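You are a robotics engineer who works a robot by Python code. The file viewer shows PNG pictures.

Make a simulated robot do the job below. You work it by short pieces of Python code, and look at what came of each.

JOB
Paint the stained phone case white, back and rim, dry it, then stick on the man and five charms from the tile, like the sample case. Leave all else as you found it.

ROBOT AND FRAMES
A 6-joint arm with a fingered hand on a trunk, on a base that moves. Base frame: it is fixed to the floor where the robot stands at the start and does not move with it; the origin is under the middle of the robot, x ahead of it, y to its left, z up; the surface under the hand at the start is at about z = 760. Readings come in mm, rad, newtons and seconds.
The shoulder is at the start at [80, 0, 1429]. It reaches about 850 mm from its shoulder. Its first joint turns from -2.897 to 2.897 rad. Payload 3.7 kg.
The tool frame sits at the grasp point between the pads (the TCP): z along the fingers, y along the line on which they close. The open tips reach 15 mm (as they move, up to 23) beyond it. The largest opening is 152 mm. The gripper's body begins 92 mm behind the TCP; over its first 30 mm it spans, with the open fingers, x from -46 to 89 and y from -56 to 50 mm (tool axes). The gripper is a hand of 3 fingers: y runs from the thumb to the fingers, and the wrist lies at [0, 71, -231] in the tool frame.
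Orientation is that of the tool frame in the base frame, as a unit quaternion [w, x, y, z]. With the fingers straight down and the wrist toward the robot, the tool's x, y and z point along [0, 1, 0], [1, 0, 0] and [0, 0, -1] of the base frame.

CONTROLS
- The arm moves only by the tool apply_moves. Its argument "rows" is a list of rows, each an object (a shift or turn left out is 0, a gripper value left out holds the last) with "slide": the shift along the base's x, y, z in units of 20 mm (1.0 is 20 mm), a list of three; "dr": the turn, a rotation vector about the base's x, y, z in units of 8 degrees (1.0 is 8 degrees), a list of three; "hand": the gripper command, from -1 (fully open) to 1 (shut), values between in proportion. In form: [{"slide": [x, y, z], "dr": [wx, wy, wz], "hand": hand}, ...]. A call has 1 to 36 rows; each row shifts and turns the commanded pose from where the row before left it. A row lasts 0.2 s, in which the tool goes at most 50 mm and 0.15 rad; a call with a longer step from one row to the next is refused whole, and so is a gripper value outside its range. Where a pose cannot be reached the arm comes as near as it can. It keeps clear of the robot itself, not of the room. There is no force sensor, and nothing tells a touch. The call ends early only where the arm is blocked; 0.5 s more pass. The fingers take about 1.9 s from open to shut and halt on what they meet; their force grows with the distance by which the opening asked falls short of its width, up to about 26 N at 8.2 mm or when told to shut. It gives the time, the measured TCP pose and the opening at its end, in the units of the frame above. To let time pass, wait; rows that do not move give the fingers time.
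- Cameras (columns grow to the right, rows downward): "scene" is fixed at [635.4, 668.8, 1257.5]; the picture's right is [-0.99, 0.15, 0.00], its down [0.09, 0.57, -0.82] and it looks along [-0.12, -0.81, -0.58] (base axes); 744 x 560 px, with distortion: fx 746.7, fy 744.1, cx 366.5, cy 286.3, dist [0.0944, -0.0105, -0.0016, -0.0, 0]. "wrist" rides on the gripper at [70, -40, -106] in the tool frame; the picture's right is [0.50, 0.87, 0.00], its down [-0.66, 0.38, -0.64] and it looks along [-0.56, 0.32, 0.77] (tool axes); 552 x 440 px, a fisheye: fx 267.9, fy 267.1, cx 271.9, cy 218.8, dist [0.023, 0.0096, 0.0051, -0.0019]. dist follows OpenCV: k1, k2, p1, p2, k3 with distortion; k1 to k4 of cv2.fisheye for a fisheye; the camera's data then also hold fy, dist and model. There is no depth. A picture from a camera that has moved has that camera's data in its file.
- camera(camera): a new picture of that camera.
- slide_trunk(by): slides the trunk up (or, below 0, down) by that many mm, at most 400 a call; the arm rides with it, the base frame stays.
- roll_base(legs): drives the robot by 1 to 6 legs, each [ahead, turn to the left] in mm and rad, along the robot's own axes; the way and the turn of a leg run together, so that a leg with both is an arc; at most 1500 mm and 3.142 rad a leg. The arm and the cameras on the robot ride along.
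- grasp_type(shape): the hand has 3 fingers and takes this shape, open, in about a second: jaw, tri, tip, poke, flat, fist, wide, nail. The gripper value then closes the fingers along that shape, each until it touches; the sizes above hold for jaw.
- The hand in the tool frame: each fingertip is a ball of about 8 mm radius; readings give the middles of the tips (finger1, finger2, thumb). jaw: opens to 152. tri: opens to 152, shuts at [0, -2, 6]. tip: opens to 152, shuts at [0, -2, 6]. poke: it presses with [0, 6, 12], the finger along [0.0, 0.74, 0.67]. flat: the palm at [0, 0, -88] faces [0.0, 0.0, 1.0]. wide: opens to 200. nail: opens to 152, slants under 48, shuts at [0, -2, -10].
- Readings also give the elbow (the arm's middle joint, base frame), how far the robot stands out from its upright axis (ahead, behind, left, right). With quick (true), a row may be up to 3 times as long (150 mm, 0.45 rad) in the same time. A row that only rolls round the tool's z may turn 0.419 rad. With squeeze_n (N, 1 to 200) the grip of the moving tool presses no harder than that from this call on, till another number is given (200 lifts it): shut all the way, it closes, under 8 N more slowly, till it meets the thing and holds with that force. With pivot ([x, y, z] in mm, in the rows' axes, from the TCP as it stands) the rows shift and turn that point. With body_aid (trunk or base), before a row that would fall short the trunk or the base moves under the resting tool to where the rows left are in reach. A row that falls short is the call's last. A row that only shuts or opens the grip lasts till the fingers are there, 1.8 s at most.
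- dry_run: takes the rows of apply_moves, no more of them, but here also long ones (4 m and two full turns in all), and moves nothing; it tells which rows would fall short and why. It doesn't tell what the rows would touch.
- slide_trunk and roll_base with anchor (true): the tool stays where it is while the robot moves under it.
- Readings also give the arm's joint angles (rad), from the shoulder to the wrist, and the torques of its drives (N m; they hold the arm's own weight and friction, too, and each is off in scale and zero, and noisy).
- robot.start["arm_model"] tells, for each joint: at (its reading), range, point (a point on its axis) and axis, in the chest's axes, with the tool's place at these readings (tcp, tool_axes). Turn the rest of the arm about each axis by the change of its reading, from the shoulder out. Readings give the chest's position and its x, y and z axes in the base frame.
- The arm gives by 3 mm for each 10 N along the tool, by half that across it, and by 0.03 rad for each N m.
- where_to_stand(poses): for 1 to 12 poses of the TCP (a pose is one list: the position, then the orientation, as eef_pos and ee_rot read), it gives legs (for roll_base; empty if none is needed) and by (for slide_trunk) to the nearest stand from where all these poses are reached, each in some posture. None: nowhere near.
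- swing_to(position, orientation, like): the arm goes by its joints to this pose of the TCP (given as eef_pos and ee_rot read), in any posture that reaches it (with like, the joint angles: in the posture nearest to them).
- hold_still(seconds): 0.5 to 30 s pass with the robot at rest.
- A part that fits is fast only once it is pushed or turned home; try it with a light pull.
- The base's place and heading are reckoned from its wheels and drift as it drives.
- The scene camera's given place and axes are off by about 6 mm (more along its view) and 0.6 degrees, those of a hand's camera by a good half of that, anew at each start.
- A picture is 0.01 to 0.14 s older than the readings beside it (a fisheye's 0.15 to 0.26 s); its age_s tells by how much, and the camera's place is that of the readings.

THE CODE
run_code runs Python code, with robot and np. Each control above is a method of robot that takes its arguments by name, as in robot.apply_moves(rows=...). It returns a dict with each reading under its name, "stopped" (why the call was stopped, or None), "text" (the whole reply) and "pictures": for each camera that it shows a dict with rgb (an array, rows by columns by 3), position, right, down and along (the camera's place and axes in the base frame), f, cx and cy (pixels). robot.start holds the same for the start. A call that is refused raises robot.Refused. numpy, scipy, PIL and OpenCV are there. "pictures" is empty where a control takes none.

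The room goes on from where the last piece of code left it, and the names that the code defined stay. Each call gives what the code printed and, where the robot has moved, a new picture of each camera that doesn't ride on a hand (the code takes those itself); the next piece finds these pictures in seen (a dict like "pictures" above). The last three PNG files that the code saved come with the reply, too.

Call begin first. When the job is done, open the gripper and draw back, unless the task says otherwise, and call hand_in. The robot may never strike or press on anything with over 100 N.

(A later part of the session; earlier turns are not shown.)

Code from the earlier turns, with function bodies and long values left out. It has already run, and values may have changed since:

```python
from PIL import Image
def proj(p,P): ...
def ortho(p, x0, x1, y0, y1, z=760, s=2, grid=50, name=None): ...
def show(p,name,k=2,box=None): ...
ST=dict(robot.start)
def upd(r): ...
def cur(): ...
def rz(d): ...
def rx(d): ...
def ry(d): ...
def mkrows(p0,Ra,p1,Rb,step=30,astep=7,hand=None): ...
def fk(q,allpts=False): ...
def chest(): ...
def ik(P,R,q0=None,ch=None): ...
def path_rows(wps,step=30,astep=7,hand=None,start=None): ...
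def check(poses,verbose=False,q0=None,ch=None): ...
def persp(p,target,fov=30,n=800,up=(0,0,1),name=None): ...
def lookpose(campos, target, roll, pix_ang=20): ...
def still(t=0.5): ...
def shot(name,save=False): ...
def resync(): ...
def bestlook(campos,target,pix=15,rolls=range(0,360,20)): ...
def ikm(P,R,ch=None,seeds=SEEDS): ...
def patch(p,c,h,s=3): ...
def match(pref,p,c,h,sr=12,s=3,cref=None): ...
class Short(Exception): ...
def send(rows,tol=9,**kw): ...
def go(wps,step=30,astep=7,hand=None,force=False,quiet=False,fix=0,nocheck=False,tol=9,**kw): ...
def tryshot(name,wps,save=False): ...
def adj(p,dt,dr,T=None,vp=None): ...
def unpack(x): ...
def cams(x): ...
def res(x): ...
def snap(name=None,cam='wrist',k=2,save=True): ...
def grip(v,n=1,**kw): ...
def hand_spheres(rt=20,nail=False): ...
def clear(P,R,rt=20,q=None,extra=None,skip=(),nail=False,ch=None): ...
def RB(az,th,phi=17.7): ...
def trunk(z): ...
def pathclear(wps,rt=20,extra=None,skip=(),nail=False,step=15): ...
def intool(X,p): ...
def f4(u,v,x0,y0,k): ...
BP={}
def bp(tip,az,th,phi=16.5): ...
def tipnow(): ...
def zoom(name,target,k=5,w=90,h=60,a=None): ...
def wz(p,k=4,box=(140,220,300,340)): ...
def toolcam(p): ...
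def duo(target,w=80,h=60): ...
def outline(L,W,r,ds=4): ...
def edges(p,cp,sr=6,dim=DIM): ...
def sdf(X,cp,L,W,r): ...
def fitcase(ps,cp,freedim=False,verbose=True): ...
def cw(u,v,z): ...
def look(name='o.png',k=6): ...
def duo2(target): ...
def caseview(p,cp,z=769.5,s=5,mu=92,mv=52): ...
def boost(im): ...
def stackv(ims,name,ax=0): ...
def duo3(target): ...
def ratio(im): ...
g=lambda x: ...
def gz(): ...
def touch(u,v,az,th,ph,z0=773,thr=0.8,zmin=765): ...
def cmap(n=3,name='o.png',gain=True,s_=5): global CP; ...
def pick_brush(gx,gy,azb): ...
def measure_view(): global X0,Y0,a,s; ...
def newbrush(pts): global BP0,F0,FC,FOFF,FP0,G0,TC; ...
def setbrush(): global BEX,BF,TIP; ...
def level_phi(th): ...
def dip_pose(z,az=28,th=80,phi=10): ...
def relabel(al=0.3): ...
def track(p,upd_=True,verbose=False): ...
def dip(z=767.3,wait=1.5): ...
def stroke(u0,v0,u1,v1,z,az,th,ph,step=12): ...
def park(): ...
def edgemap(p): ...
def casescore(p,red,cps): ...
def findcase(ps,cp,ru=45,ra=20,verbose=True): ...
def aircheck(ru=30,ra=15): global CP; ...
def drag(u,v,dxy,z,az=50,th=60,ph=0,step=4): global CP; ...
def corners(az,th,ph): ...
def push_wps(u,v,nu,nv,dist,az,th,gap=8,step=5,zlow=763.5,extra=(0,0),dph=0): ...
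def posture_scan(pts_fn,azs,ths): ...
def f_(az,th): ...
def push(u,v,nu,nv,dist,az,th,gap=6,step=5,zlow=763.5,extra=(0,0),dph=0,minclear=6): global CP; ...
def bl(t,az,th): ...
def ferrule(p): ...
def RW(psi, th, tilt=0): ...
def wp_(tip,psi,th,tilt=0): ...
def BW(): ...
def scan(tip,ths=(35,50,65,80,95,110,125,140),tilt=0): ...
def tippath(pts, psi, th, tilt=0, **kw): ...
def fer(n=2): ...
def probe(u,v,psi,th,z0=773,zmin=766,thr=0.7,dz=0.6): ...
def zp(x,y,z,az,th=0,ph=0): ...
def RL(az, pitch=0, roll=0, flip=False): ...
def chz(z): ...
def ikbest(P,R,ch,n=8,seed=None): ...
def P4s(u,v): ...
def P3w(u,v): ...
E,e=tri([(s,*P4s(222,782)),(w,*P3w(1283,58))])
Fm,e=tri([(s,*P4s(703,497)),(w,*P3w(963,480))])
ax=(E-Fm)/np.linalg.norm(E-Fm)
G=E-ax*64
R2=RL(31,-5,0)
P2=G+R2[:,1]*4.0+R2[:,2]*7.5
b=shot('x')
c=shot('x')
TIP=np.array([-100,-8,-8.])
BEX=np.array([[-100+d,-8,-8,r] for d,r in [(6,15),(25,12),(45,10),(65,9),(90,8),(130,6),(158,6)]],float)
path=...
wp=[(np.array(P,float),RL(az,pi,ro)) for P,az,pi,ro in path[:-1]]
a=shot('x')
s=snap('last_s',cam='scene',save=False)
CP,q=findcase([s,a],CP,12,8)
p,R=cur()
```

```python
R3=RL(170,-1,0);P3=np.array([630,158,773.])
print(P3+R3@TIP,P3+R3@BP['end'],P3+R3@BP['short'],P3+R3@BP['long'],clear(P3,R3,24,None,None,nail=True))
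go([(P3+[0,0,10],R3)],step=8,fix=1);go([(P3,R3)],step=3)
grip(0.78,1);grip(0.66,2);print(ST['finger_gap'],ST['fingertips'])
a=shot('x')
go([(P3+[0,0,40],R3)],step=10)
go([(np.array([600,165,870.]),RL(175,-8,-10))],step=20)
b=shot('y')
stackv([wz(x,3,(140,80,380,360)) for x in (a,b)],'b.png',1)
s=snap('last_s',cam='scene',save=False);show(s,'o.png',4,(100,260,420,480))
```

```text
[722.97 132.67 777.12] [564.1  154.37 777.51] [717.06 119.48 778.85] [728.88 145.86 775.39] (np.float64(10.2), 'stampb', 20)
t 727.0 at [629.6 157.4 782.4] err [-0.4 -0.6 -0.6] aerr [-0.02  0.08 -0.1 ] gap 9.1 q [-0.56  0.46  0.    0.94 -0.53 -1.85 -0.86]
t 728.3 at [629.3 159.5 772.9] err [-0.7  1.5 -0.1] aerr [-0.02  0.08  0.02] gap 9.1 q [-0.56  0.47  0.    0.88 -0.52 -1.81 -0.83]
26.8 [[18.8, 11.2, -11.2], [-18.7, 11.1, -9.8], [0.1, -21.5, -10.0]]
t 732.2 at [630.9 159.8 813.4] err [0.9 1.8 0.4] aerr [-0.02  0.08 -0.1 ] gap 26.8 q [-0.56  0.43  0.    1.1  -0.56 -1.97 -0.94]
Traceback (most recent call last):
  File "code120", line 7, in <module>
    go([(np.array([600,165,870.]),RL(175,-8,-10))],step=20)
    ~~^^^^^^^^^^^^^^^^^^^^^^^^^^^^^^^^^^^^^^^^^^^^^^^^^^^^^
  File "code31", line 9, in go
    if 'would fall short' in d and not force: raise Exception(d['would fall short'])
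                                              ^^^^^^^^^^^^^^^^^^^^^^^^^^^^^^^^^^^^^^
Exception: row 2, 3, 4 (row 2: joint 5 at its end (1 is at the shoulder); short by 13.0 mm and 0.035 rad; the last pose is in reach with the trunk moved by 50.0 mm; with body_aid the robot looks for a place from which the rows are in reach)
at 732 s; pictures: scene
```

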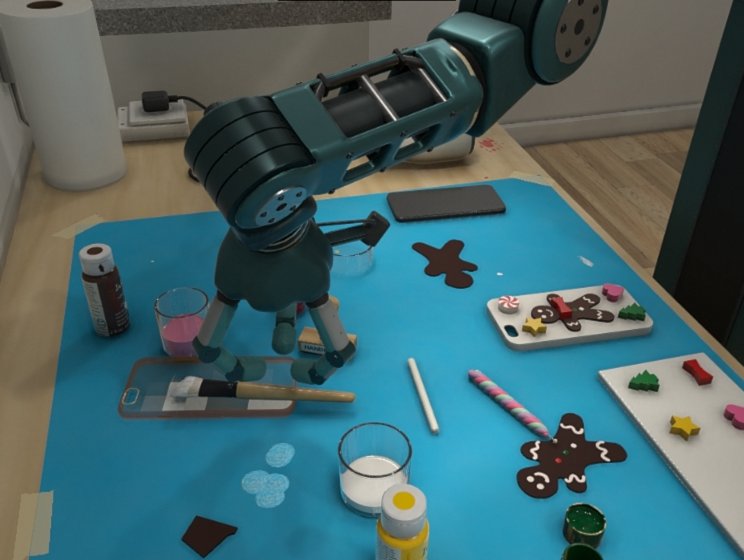

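```python
b=shot('y');s=snap('last_s',cam='scene',save=False)
ortho(s,530,790,60,230,775.5,5,20,'o.png');ortho(b,530,790,60,230,775.5,5,20,'b.png')
def RE(az,al,top):
    # tool z points along az+180 (toward the tuft), tilted al from straight down; tool direction 'top' (deg in tool xy) is up
    a=np.radians(az+180);t=np.radians(al);h=np.array([np.cos(a),np.sin(a),0])
    z=h*np.sin(t)-np.array([0,0,np.cos(t)]);u=h*np.cos(t)+np.array([0,0,np.sin(t)])
    return np.stack([u,np.cross(z,u),z],1)@rz(-top)
for top in [30,150,270]:
  for zc in [1290,1385,1450]:
    R=RE(172,55,top);P=np.array([590,152,781.])
    sol=ikbest(P,R,chz(zc),8)
    print(top,zc,[(np.round(q,2).tolist(),clear(P,R,22,q,None,ch=chz(zc))) for q in sol])
  S=hand_spheres(22);W=S[:,:3]@R.T+P;print('lowest',np.round(np.sort(W[:,2]-S[:,3]-759.5)[:6],1))
```

```text
30 1290 [([-0.68, -0.33, 0.0, 1.99, 0.07, -0.86, 1.54], (np.float64(1.5), 'stampb', 15))]
30 1385 [([-0.68, -0.27, 0.0, 1.57, 0.12, -0.51, 1.49], (np.float64(1.5), 'stampb', 15))]
30 1450 [([-0.68, -0.16, 0.0, 1.19, 0.24, -0.24, 1.36], (np.float64(1.5), 'stampb', 15))]
lowest [ 1.   1.   3.9  3.9 11.2 11.2]
150 1290 [([-0.98, -0.04, 0.0, 1.72, -0.77, -1.96, 0.16], (np.float64(1.5), 'stampb', 20))]
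150 1385 [([-0.98, 0.02, 0.0, 1.28, -0.7, -1.68, 0.42], (np.float64(1.5), 'stampb', 20))]
150 1450 [([-0.98, 0.17, 0.0, 0.8, -0.71, -1.42, 0.64], (np.float64(1.5), 'stampb', 20))]
lowest [-9.3  1.   1.   3.9  3.9 11.2]
270 1290 [([-1.11, -0.22, 0.0, 1.56, -1.74, -1.28, -1.3], (np.float64(1.5), 'stampb', 10))]
270 1385 [([-1.11, -0.04, 0.0, 0.96, -1.84, -1.37, -0.87], (np.float64(1.5), 'stampb', 10))]
270 1450 []
lowest [ 1.   1.   3.9  3.9 11.2 11.2]
at 733 s; pictures: scene, o.png, b.png
```

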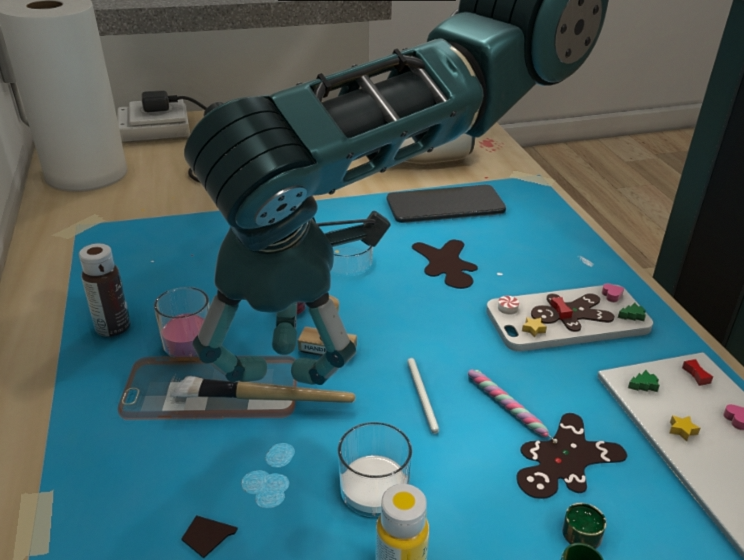

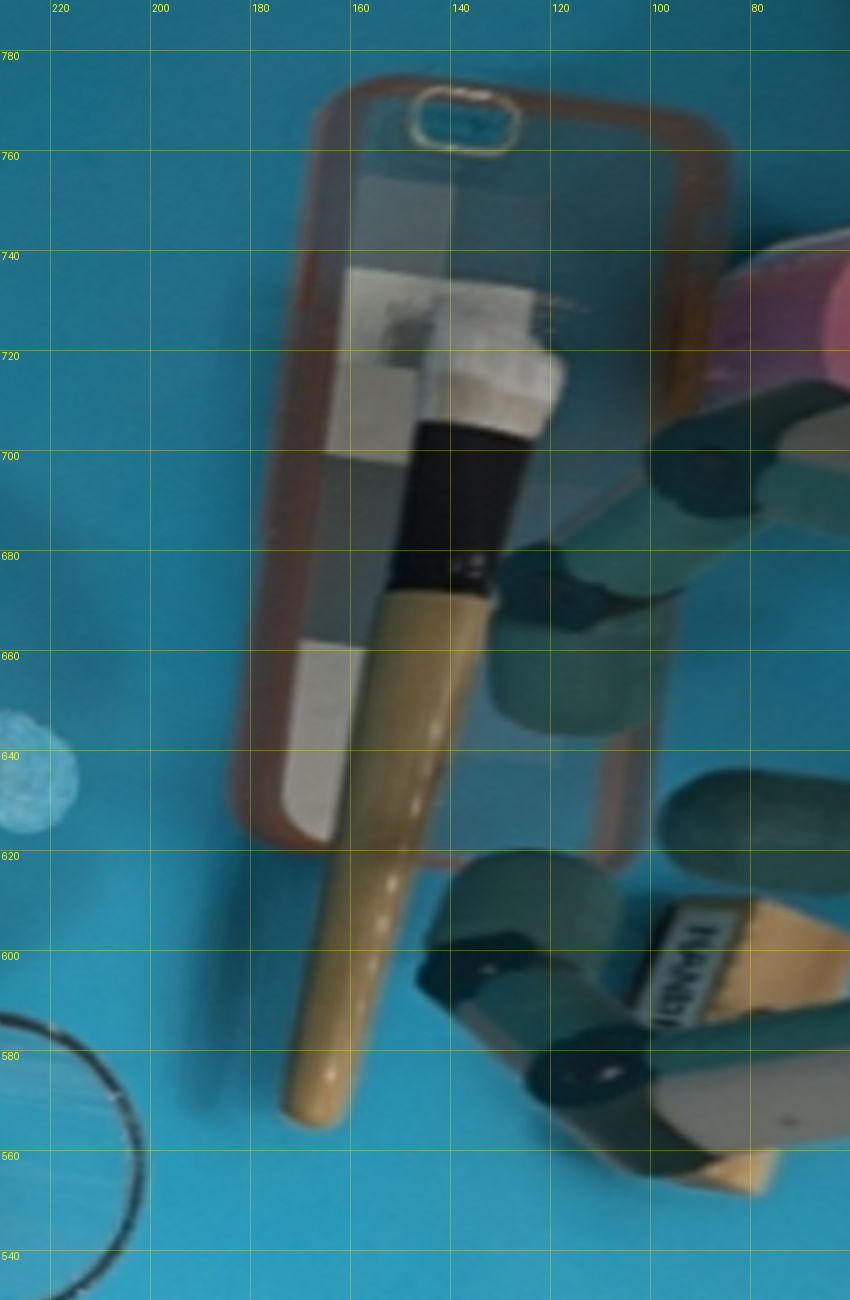

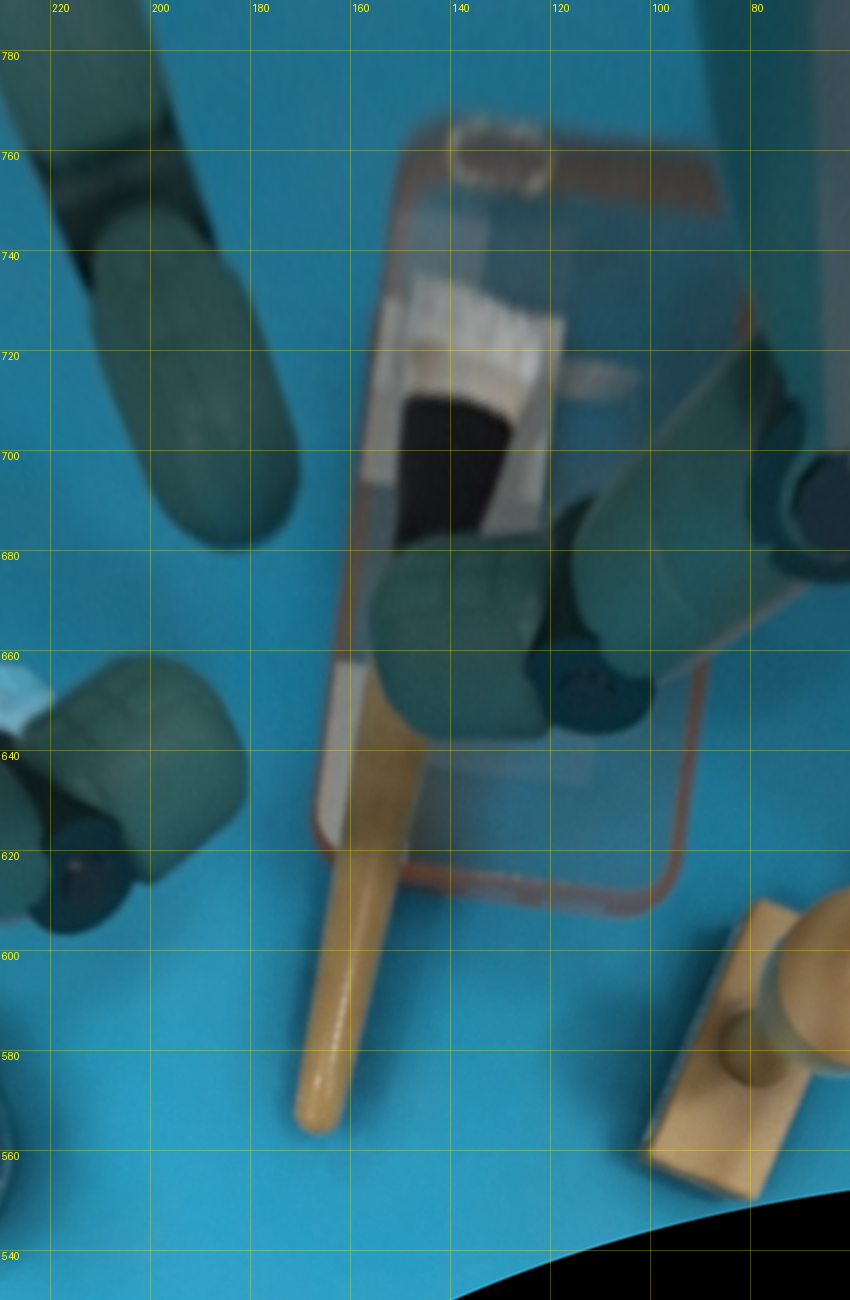

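```python
upd(robot.slide_trunk(by=70.0));resync()
def shape(n):
    upd(robot.grasp_type(shape=n));resync();print(ST['shape'],ST['finger_gap'],ST['fingertips'])
shape('jaw');grip(0.85,2);print(ST['finger_gap'],ST['fingertips'])
s1=snap(cam='scene');w1=shot('x')
shape('tri');grip(0.85,2);print(ST['finger_gap'],ST['fingertips'])
s2=snap(cam='scene');w2=shot('x')
u=proj(s1,cur()[0]).astype(int)
stackv([np.array(Image.fromarray(x['rgb']).crop((u[0]-100,u[1]-110,u[0]+100,u[1]+50)).resize((800,640),Image.LANCZOS)) for x in (s1,s2)],'o.png',1)
stackv([wz(x,3,(140,80,400,360)) for x in (w1,w2)],'b.png',1)
```

```text
jaw 145.0 [[70.9, 40.5, 6.9], [-71.0, 40.6, 6.9], [0.0, -83.3, 6.5]]
11.0 [[10.7, 6.5, 6.3], [-11.4, 5.4, 6.5], [-0.1, -14.7, 5.7]]
tri 140.9 [[69.1, 41.1, 7.5], [-69.1, 40.3, 8.8], [0.9, -81.1, 7.6]]
12.6 [[8.5, 5.0, 4.4], [-7.7, 5.1, 3.5], [0.1, -13.6, 4.8]]
at 743 s; pictures: scene, o.png, b.png
```

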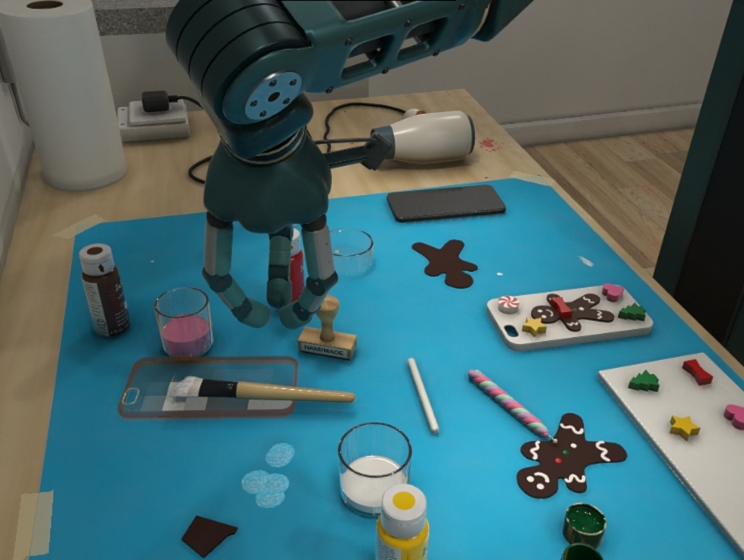

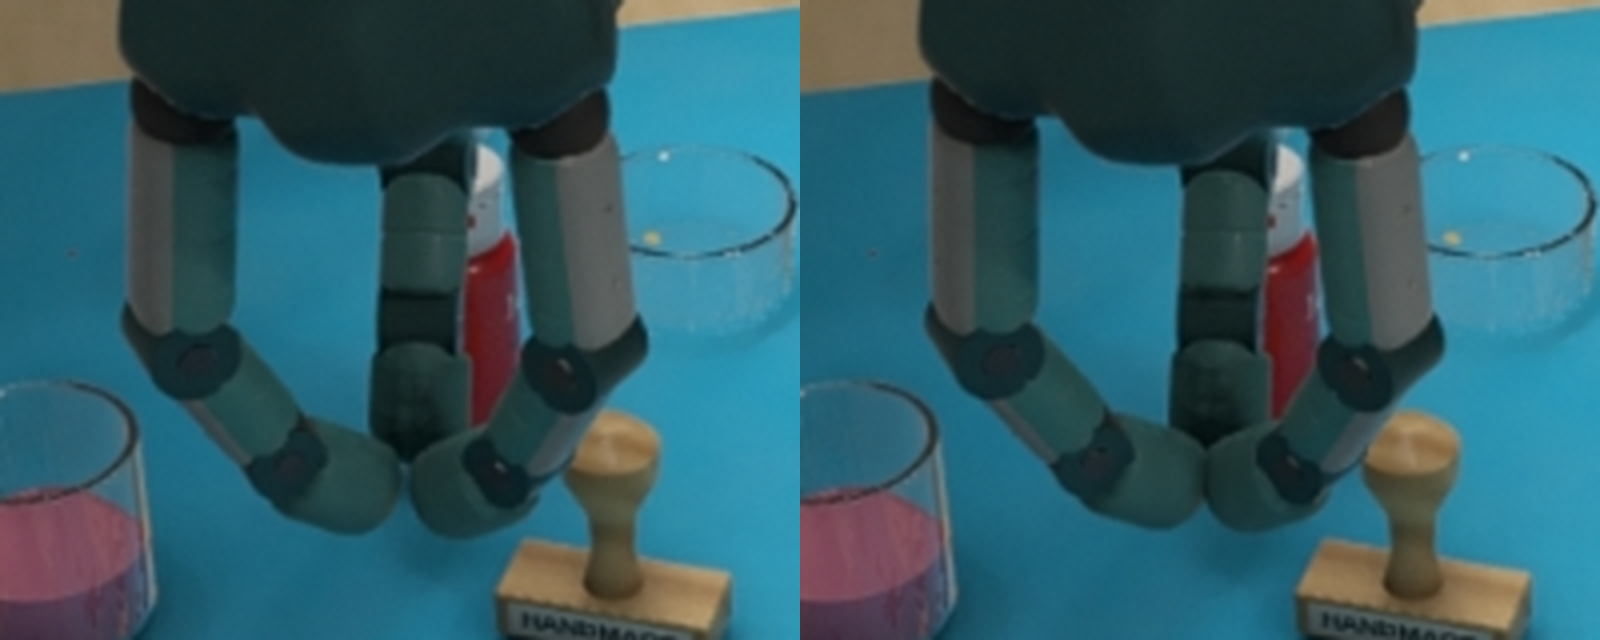

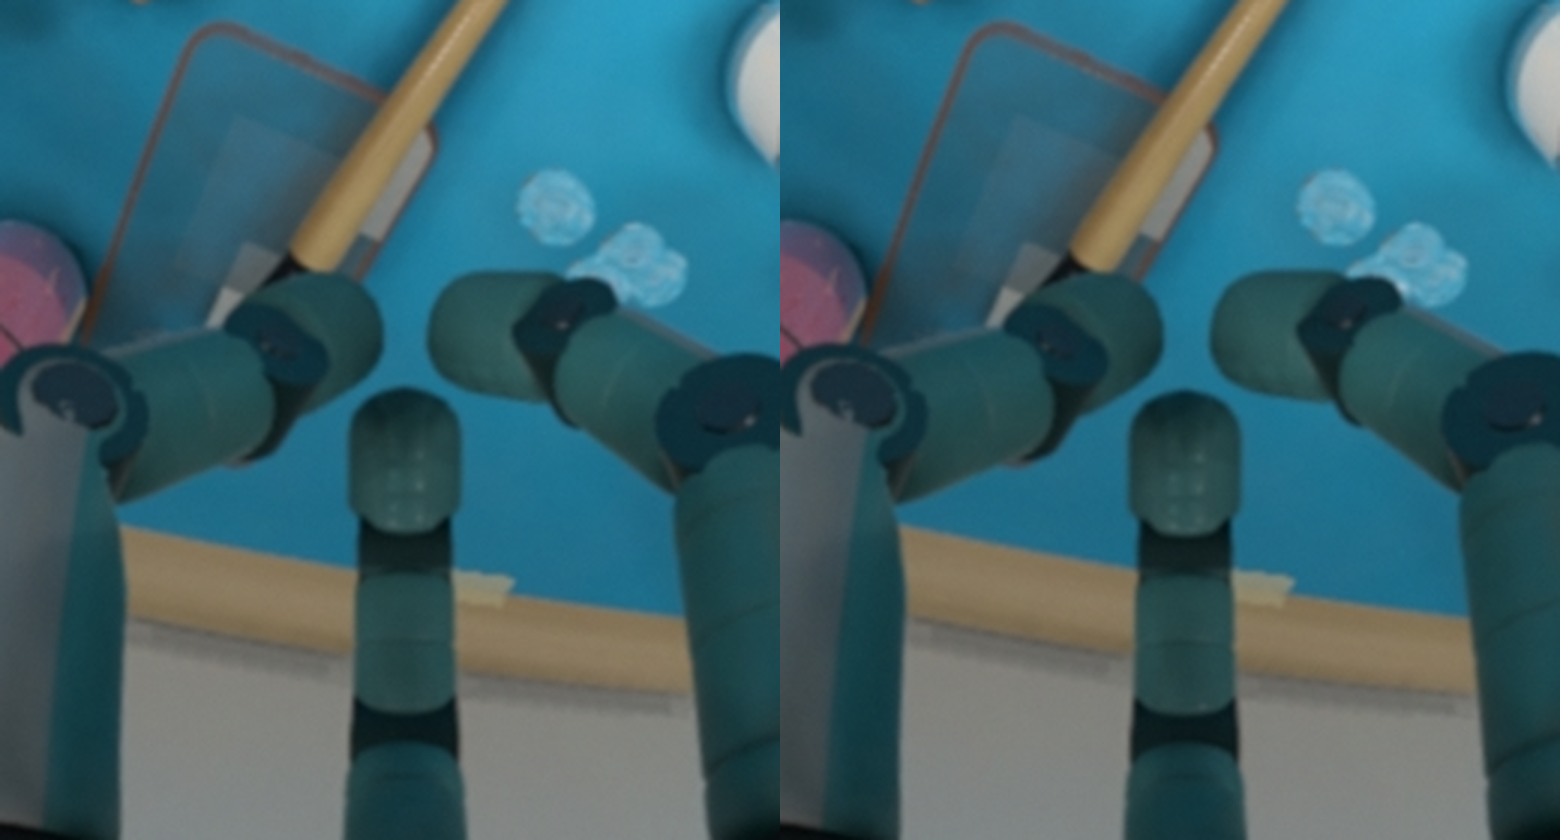

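```python
def jpath(q1,n=12):
    q0=np.array(ST['joint angles']);c,Rc=chest();out=[]
    p0,R0_=cur();pf,Rf=fk(q0);dp=p0-(c+Rc@pf)
    for t in np.linspace(0,1,n+1)[1:]:
        p,R=fk(q0+(q1-q0)*t);out.append((c+Rc@p+dp*(1-t),Rc@R))
    return out
RG=RE(168.5,55,30)
Pa=np.array([560,167,965.])
q1,e=ik(Pa,RG,np.array([-0.68,-0.3,0,1.8,0.1,-0.7,1.5]));print(q1,e)
wp=jpath(q1);print([np.round(w_[0]).tolist() for w_ in wp]);wp[-1]=(Pa,RG)
print(pathclear(wp,14))
go(wp,step=25,astep=7)
upd(robot.slide_trunk(by=-110.0));resync();print(ST['chest position'],ST['eef_pos'])
grip(0.68,2)
a=shot('x');show(a,'b.png',2)
```

```text
[-0.9  -0.35  0.    2.06 -0.18 -0.94  1.9 ] 2.6431736322392543e-13
[[647.0, 173.0, 876.0], [661.0, 185.0, 875.0], [670.0, 194.0, 881.0], [675.0, 199.0, 892.0], [674.0, 201.0, 905.0], [668.0, 199.0, 919.0], [658.0, 194.0, 933.0], [644.0, 187.0, 944.0], [627.0, 179.0, 952.0], [607.0, 172.0, 958.0], [584.0, 168.0, 962.0], [560.0, 167.0, 965.0]]
((np.float64(80.6), 'whiteg', 5, array([674., 201., 905.])), np.float64(0.0), array([-0.9 , -0.35,  0.  ,  2.06, -0.18, -0.94,  1.9 ]))
t 750.2 at [558.8 165.7 963.8] err [-1.2 -1.3 -1.2] aerr [-0.02  0.09 -0.1 ] gap 11.8 q [-0.9  -0.35  0.    2.06 -0.18 -0.94  1.9 ]
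[190.5, -0.2, 1346.4] [559.6, 167.2, 853.7]
at 754 s; pictures: scene, b.png
```

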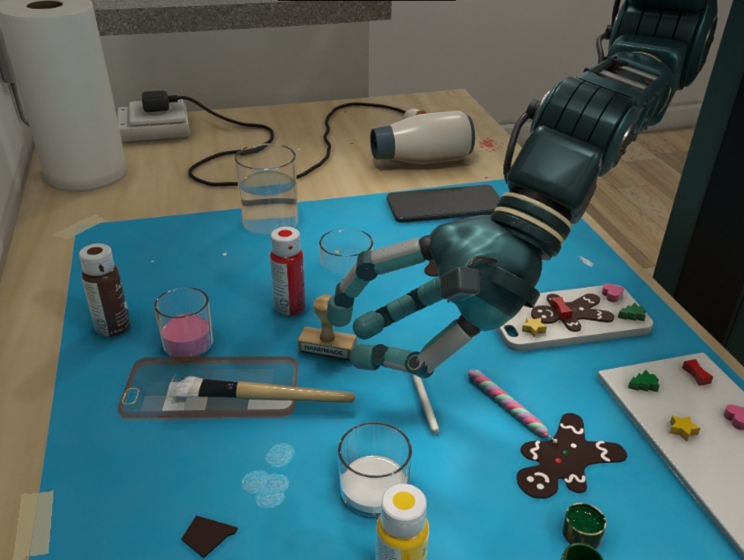

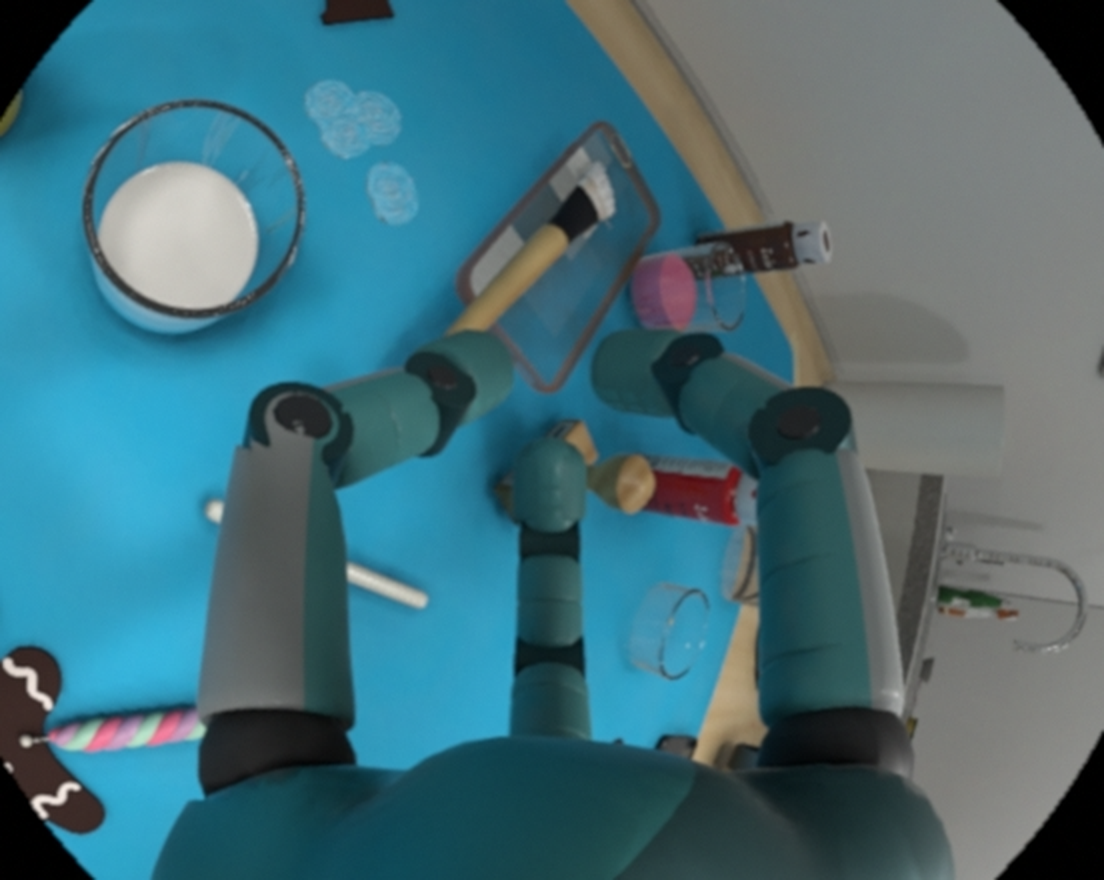

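```python
hx=np.array([np.cos(np.radians(168.5)),np.sin(np.radians(168.5)),0])
Eb=np.array([564,166.6,775.5])
def ringP(d,h,R=RG):
    c=Eb-hx*d;c[2]=h;return c-R[:,2]*6
grip(0.6,1)
wp=[(ringP(28,815),RG),(ringP(28,795),RG)]
print(pathclear(wp+[(ringP(28,780),RG)],23))
go(wp,step=12,fix=2)
a=shot('x');s=snap('last_s',cam='scene',save=False)
show(a,'b.png',4,(160,80,400,320));show(s,'o.png',5,(230,300,450,470))
print(ST['fingertips'])
ortho(a,530,660,110,210,775.5,6,20,'c.png')
```

```text
((np.float64(13.5), 'whiteg', 19, array([587., 162., 808.])), np.float64(0.0), array([-0.78, -0.28,  0.  ,  1.74, -0.09, -0.67,  1.77]))
t 756.8 at [585.4 161.5 798.9] err [-1.22 -0.5   0.46] aerr [-0.18  0.04 -0.03] gap 30.2 q [-0.78 -0.29  0.    1.81 -0.09 -0.73  1.77]
[[20.2, 11.4, 6.1], [-19.8, 12.4, 6.7], [-0.5, -22.7, 6.2]]
at 757 s; pictures: scene, b.png, o.png, c.png
```

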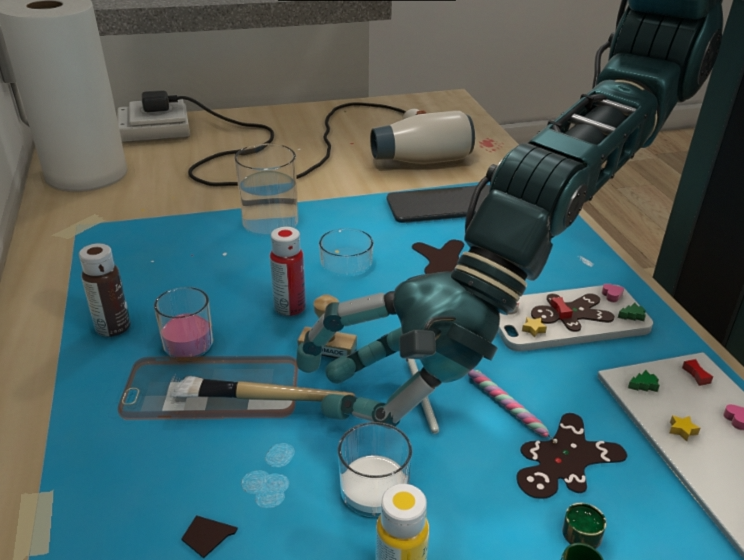

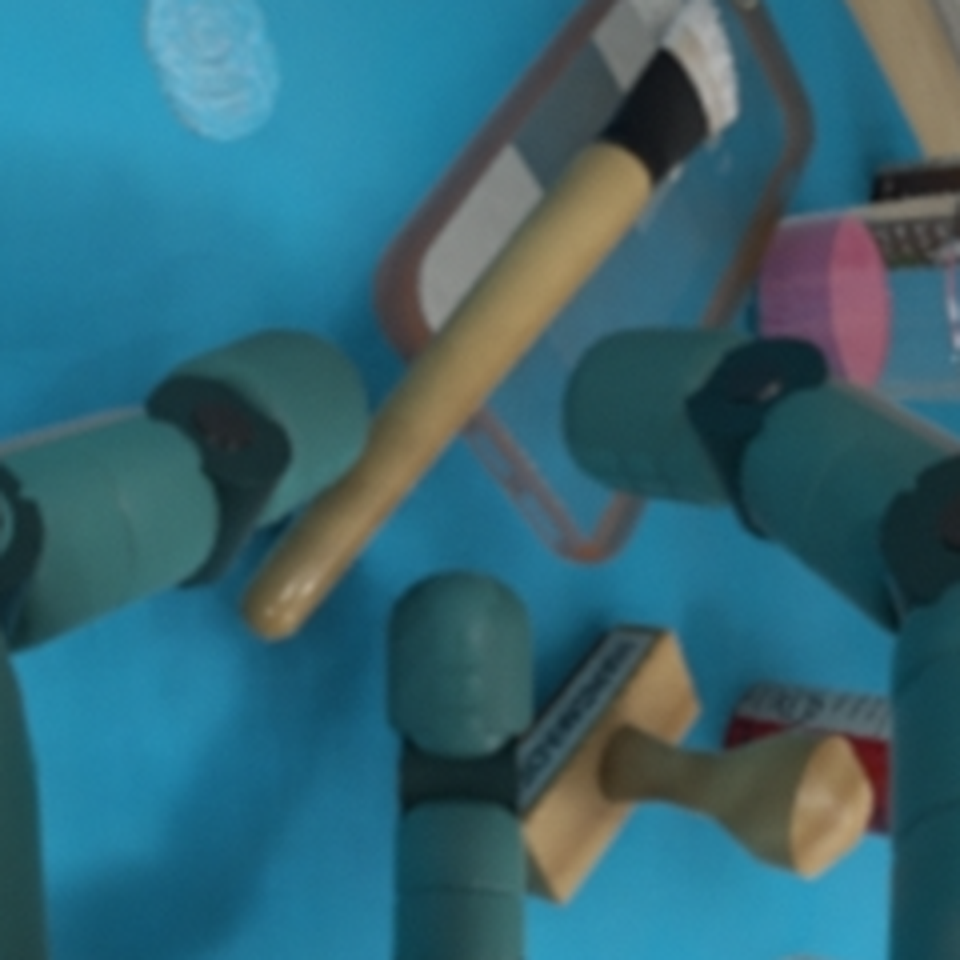

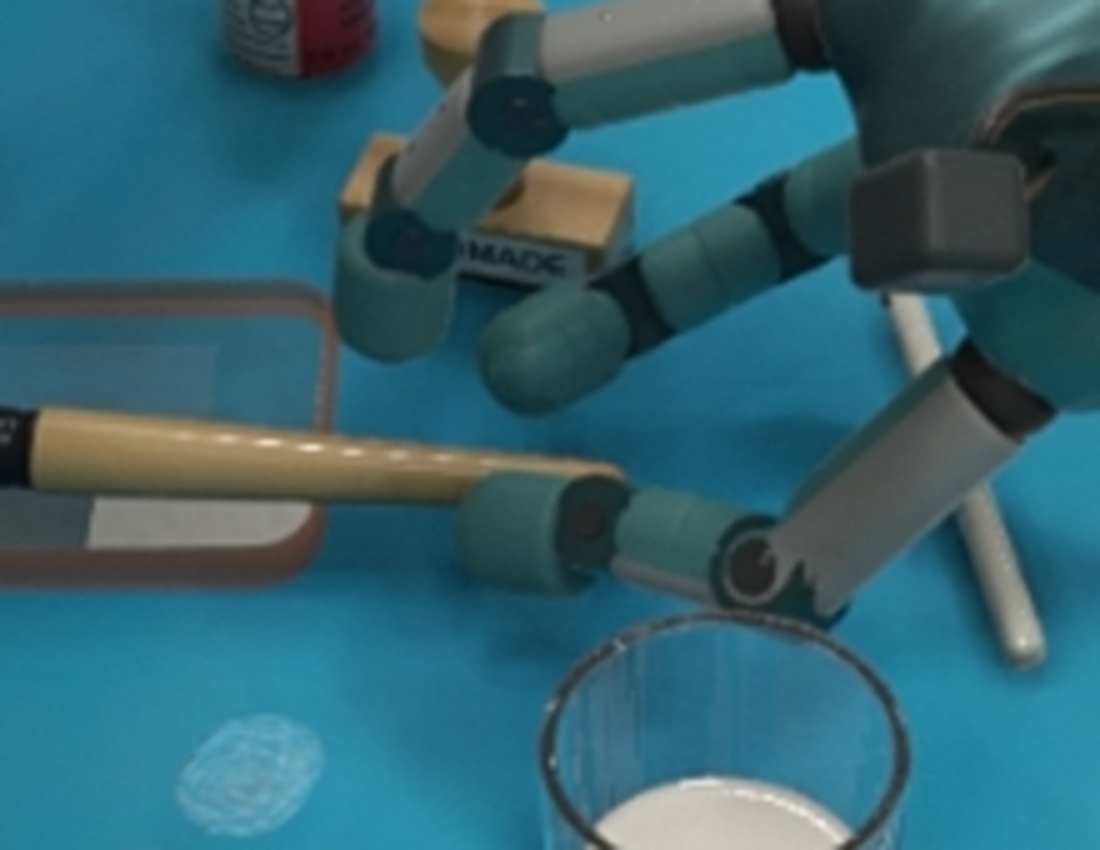

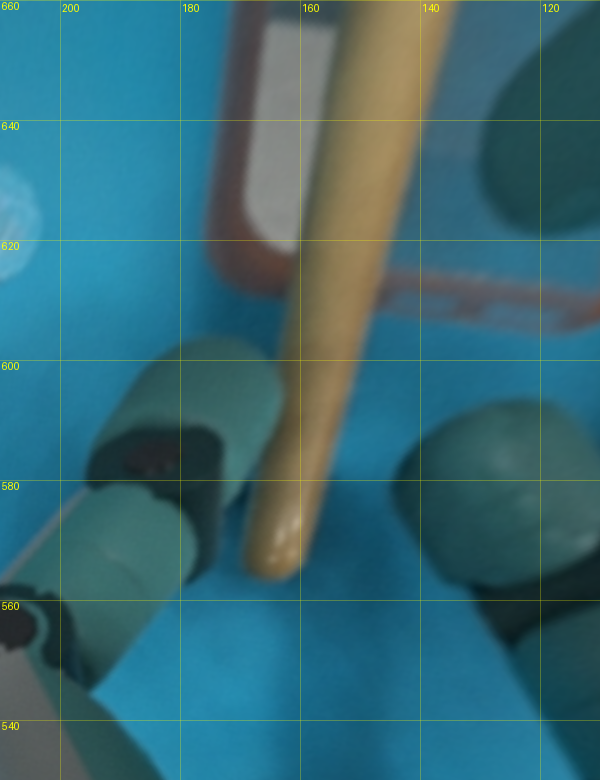

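```python
Eb=np.array([564,165.6,775.5])
go([(ringP(28,783),RG)],step=5,fix=1)
a1=shot('x')
grip(0.74,1,squeeze_n=4)
go([(ringP(28,779),RG)],step=3)
print(ST['fingertips'],ST['finger_gap'])
a2=shot('x');s=snap('last_s',cam='scene',save=False)
stackv([wz(x,4,(180,90,380,290)) for x in (a1,a2)],'b.png',1);show(s,'o.png',5,(230,300,450,470))
```

```text
t 758.6 at [586.8 160.7 785.1] err [ 0.18 -0.3  -1.34] aerr [-0.17 -0.06 -0.02] gap 30.2 q [-0.77 -0.29  0.    1.75 -0.08 -0.68  1.76]
t 760.8 at [586.4 159.6 780.6] err [-0.22 -1.4  -1.84] aerr [-0.17 -0.06 -0.02] gap 19.5 q [-0.77 -0.28  0.    1.73 -0.09 -0.66  1.77]
[[16.0, 9.4, 6.1], [-16.3, 8.8, 6.5], [0.3, -18.5, 6.8]] 19.5
at 761 s; pictures: scene, b.png, o.png
```

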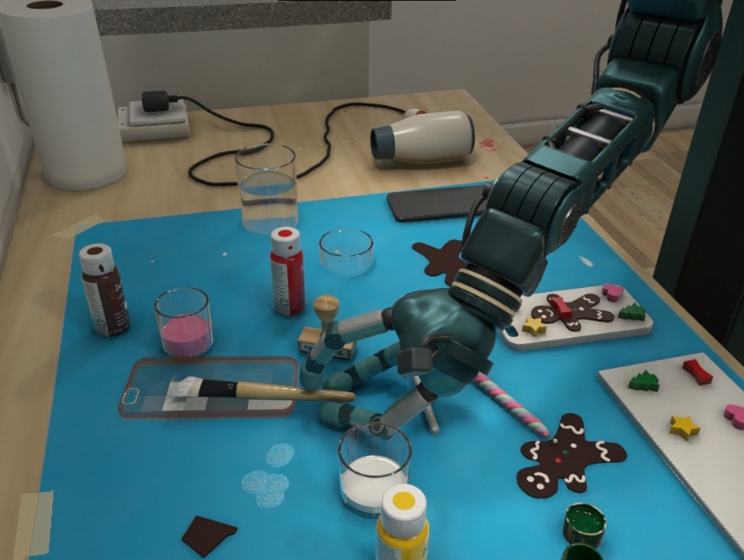

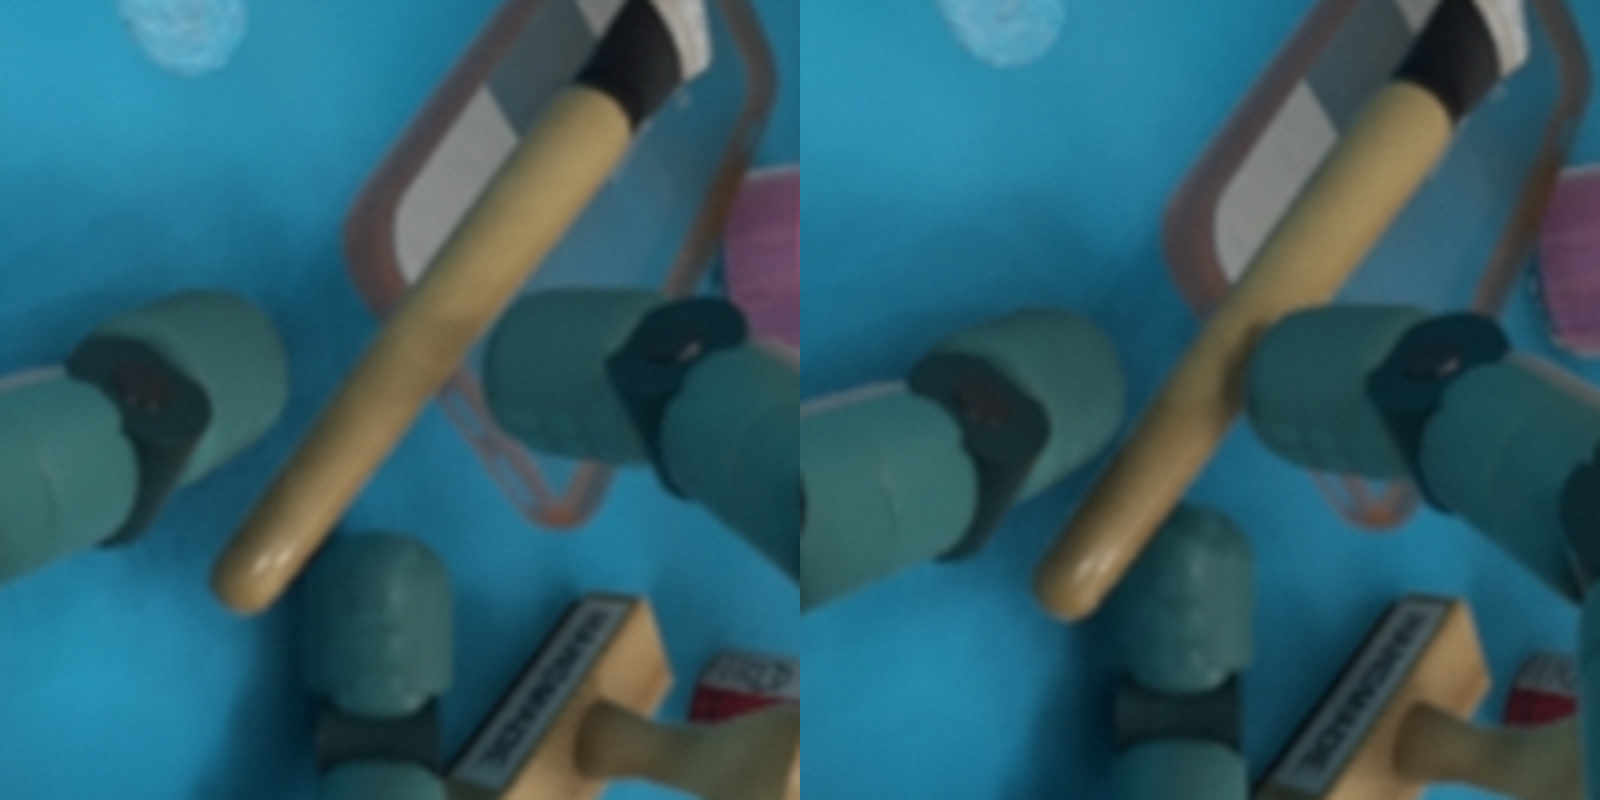

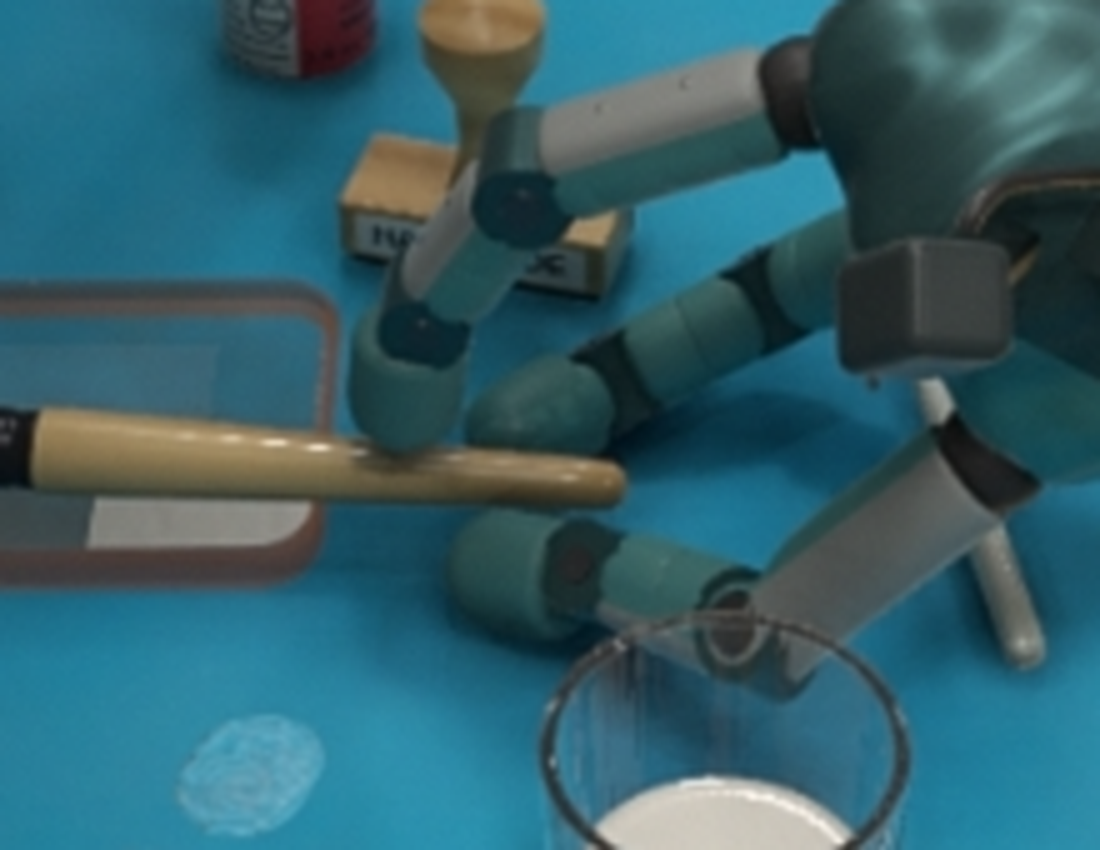

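```python
grip(0.87,2,squeeze_n=2);print(ST['fingertips'],ST['finger_gap'])
a1=shot('x')
Tp=Eb-hx*163;Tp[2]=773
def arcP(deg,L=135):
    t=np.radians(deg);c=Tp+hx*L*np.cos(t)+np.array([0,0,L*np.sin(t)+4.5*np.cos(t)]);return c-RG[:,2]*6
go([(arcP(5),RG),(arcP(12),RG)],step=6);print(ST['fingertips'],ST['finger_gap'])
a2=shot('x');s=snap('last_s',cam='scene',save=False)
stackv([wz(x,3,(180,50,400,290)) for x in (a1,a2)],'b.png',1);show(s,'o.png',4,(130,280,450,470))
```

```text
[[12.9, 6.9, 6.5], [-11.6, 7.5, 5.2], [0.4, -13.0, 5.1]] 10.5
t 764.0 at [589.9 161.  807.3] err [ 0.39  0.59 -1.61] aerr [-0.06  0.11 -0.  ] gap 11.2 q [-0.77 -0.29  0.    1.84 -0.07 -0.76  1.74]
[[10.9, 5.4, 6.6], [-11.6, 7.5, 5.2], [0.4, -13.0, 5.1]] 11.2
at 765 s; pictures: scene, b.png, o.png
```

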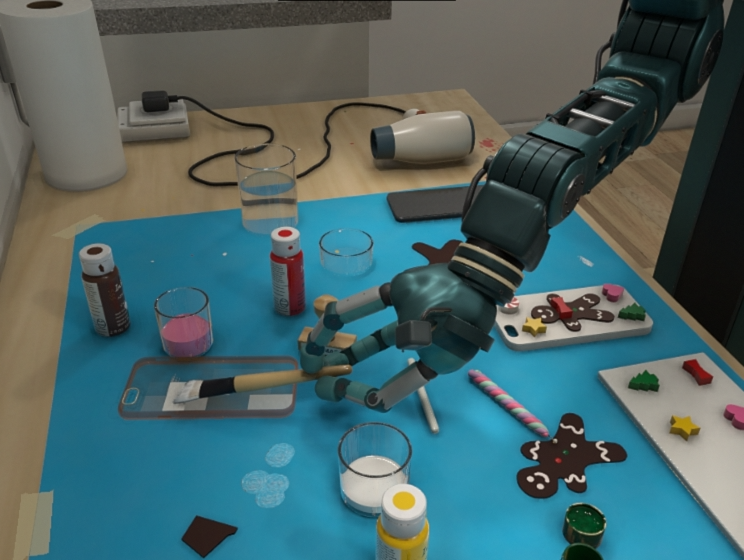

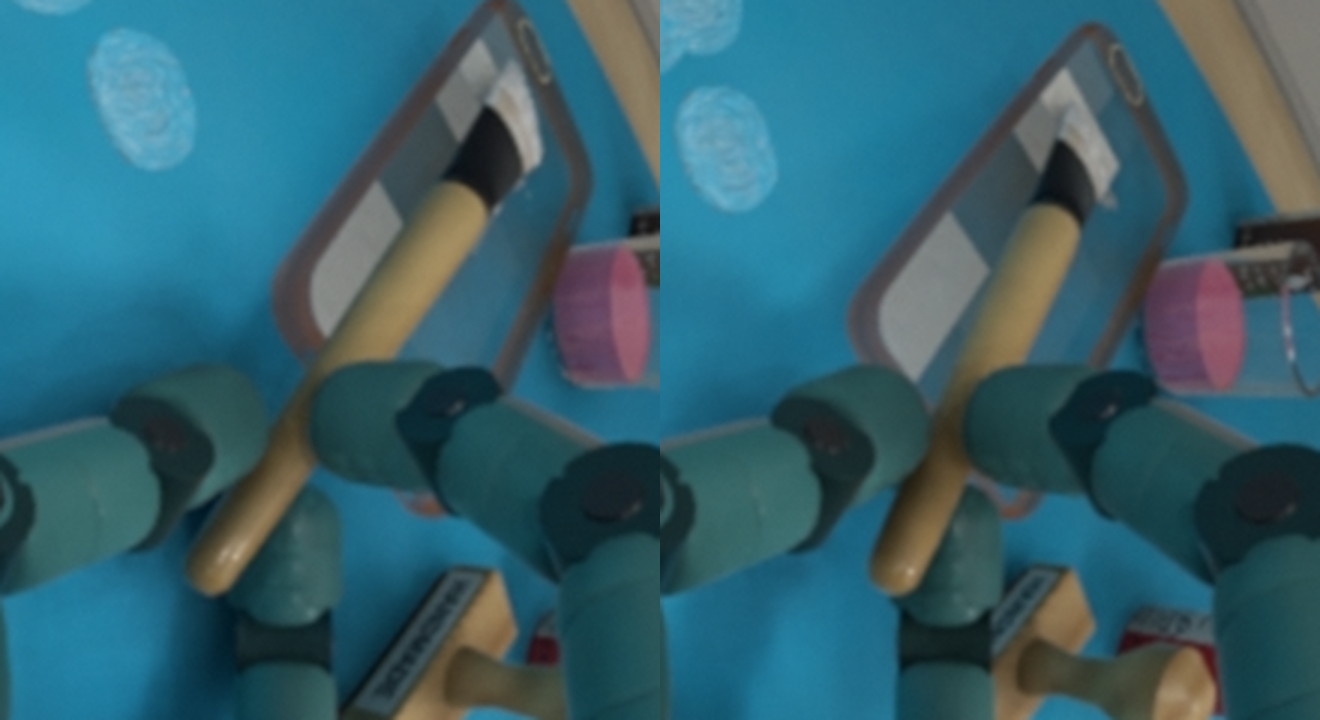

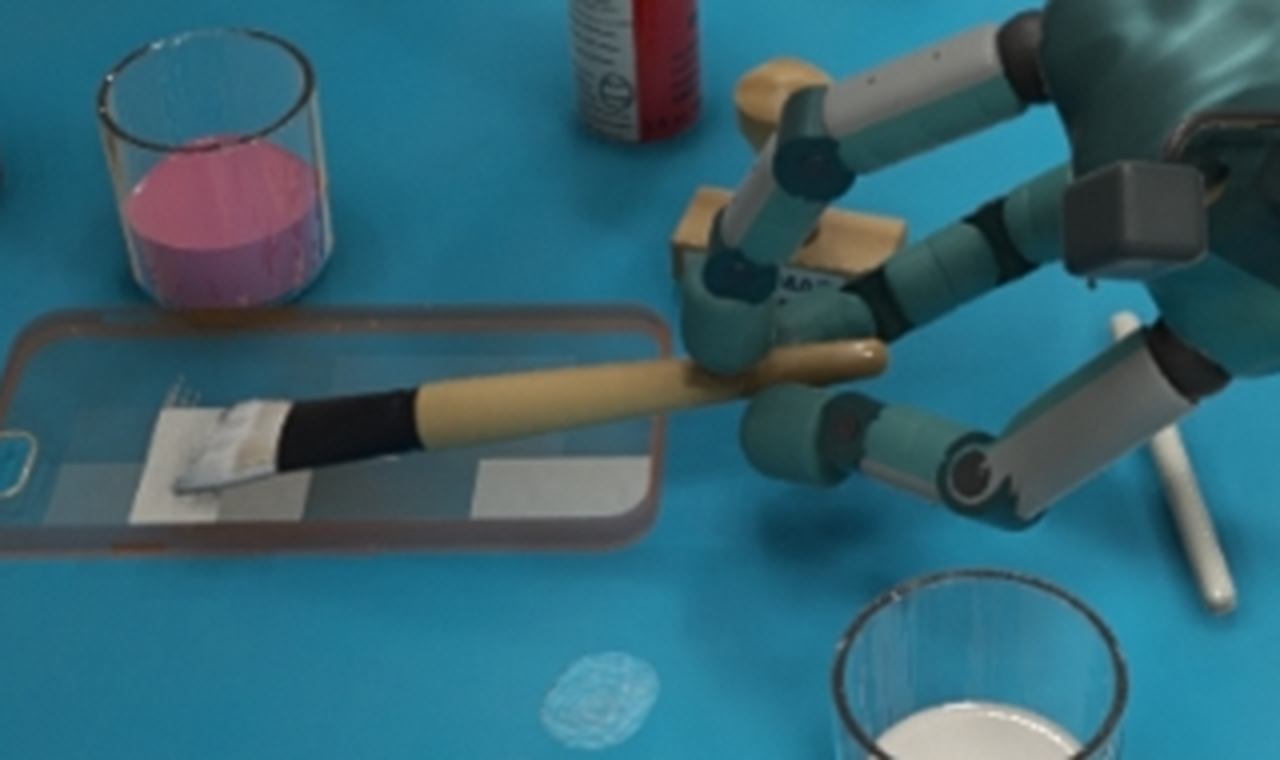

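```python
grip(0.92,2);print(ST['fingertips'],ST['finger_gap'])
go([(arcP(18),RG),(arcP(24),RG)],step=6);print(ST['fingertips'],ST['finger_gap'])
a1=shot('x')
go([(arcP(30),RG),(arcP(35),RG)],step=6);print(ST['fingertips'],ST['finger_gap'])
a2=shot('x');s=snap('last_s',cam='scene',save=False)
stackv([wz(x,3,(180,50,400,290)) for x in (a1,a2)],'b.png',1);show(s,'o.png',4,(130,230,450,450))
```

```text
[[10.9, 5.4, 6.6], [-11.6, 7.5, 5.2], [0.4, -13.0, 5.1]] 11.2
t 766.6 at [597.9 158.4 833.9] err [-0.16 -0.27 -1.56] aerr [-0.17  0.09 -0.05] gap 11.3 q [-0.72 -0.29  0.    1.94 -0.02 -0.86  1.68]
[[10.9, 5.4, 6.6], [-10.9, 7.3, 5.0], [0.4, -13.0, 5.1]] 11.3
t 768.4 at [611.1 156.1 854.7] err [ 0.55 -0.03 -2.86] aerr [-0.23  0.06  0.07] gap 11.2 q [-0.67 -0.26  0.    2.    0.02 -0.95  1.61]
[[10.9, 5.4, 6.6], [-11.1, 5.9, 4.6], [-0.2, -11.0, 6.6]] 11.2
at 769 s; pictures: scene, b.png, o.png
```

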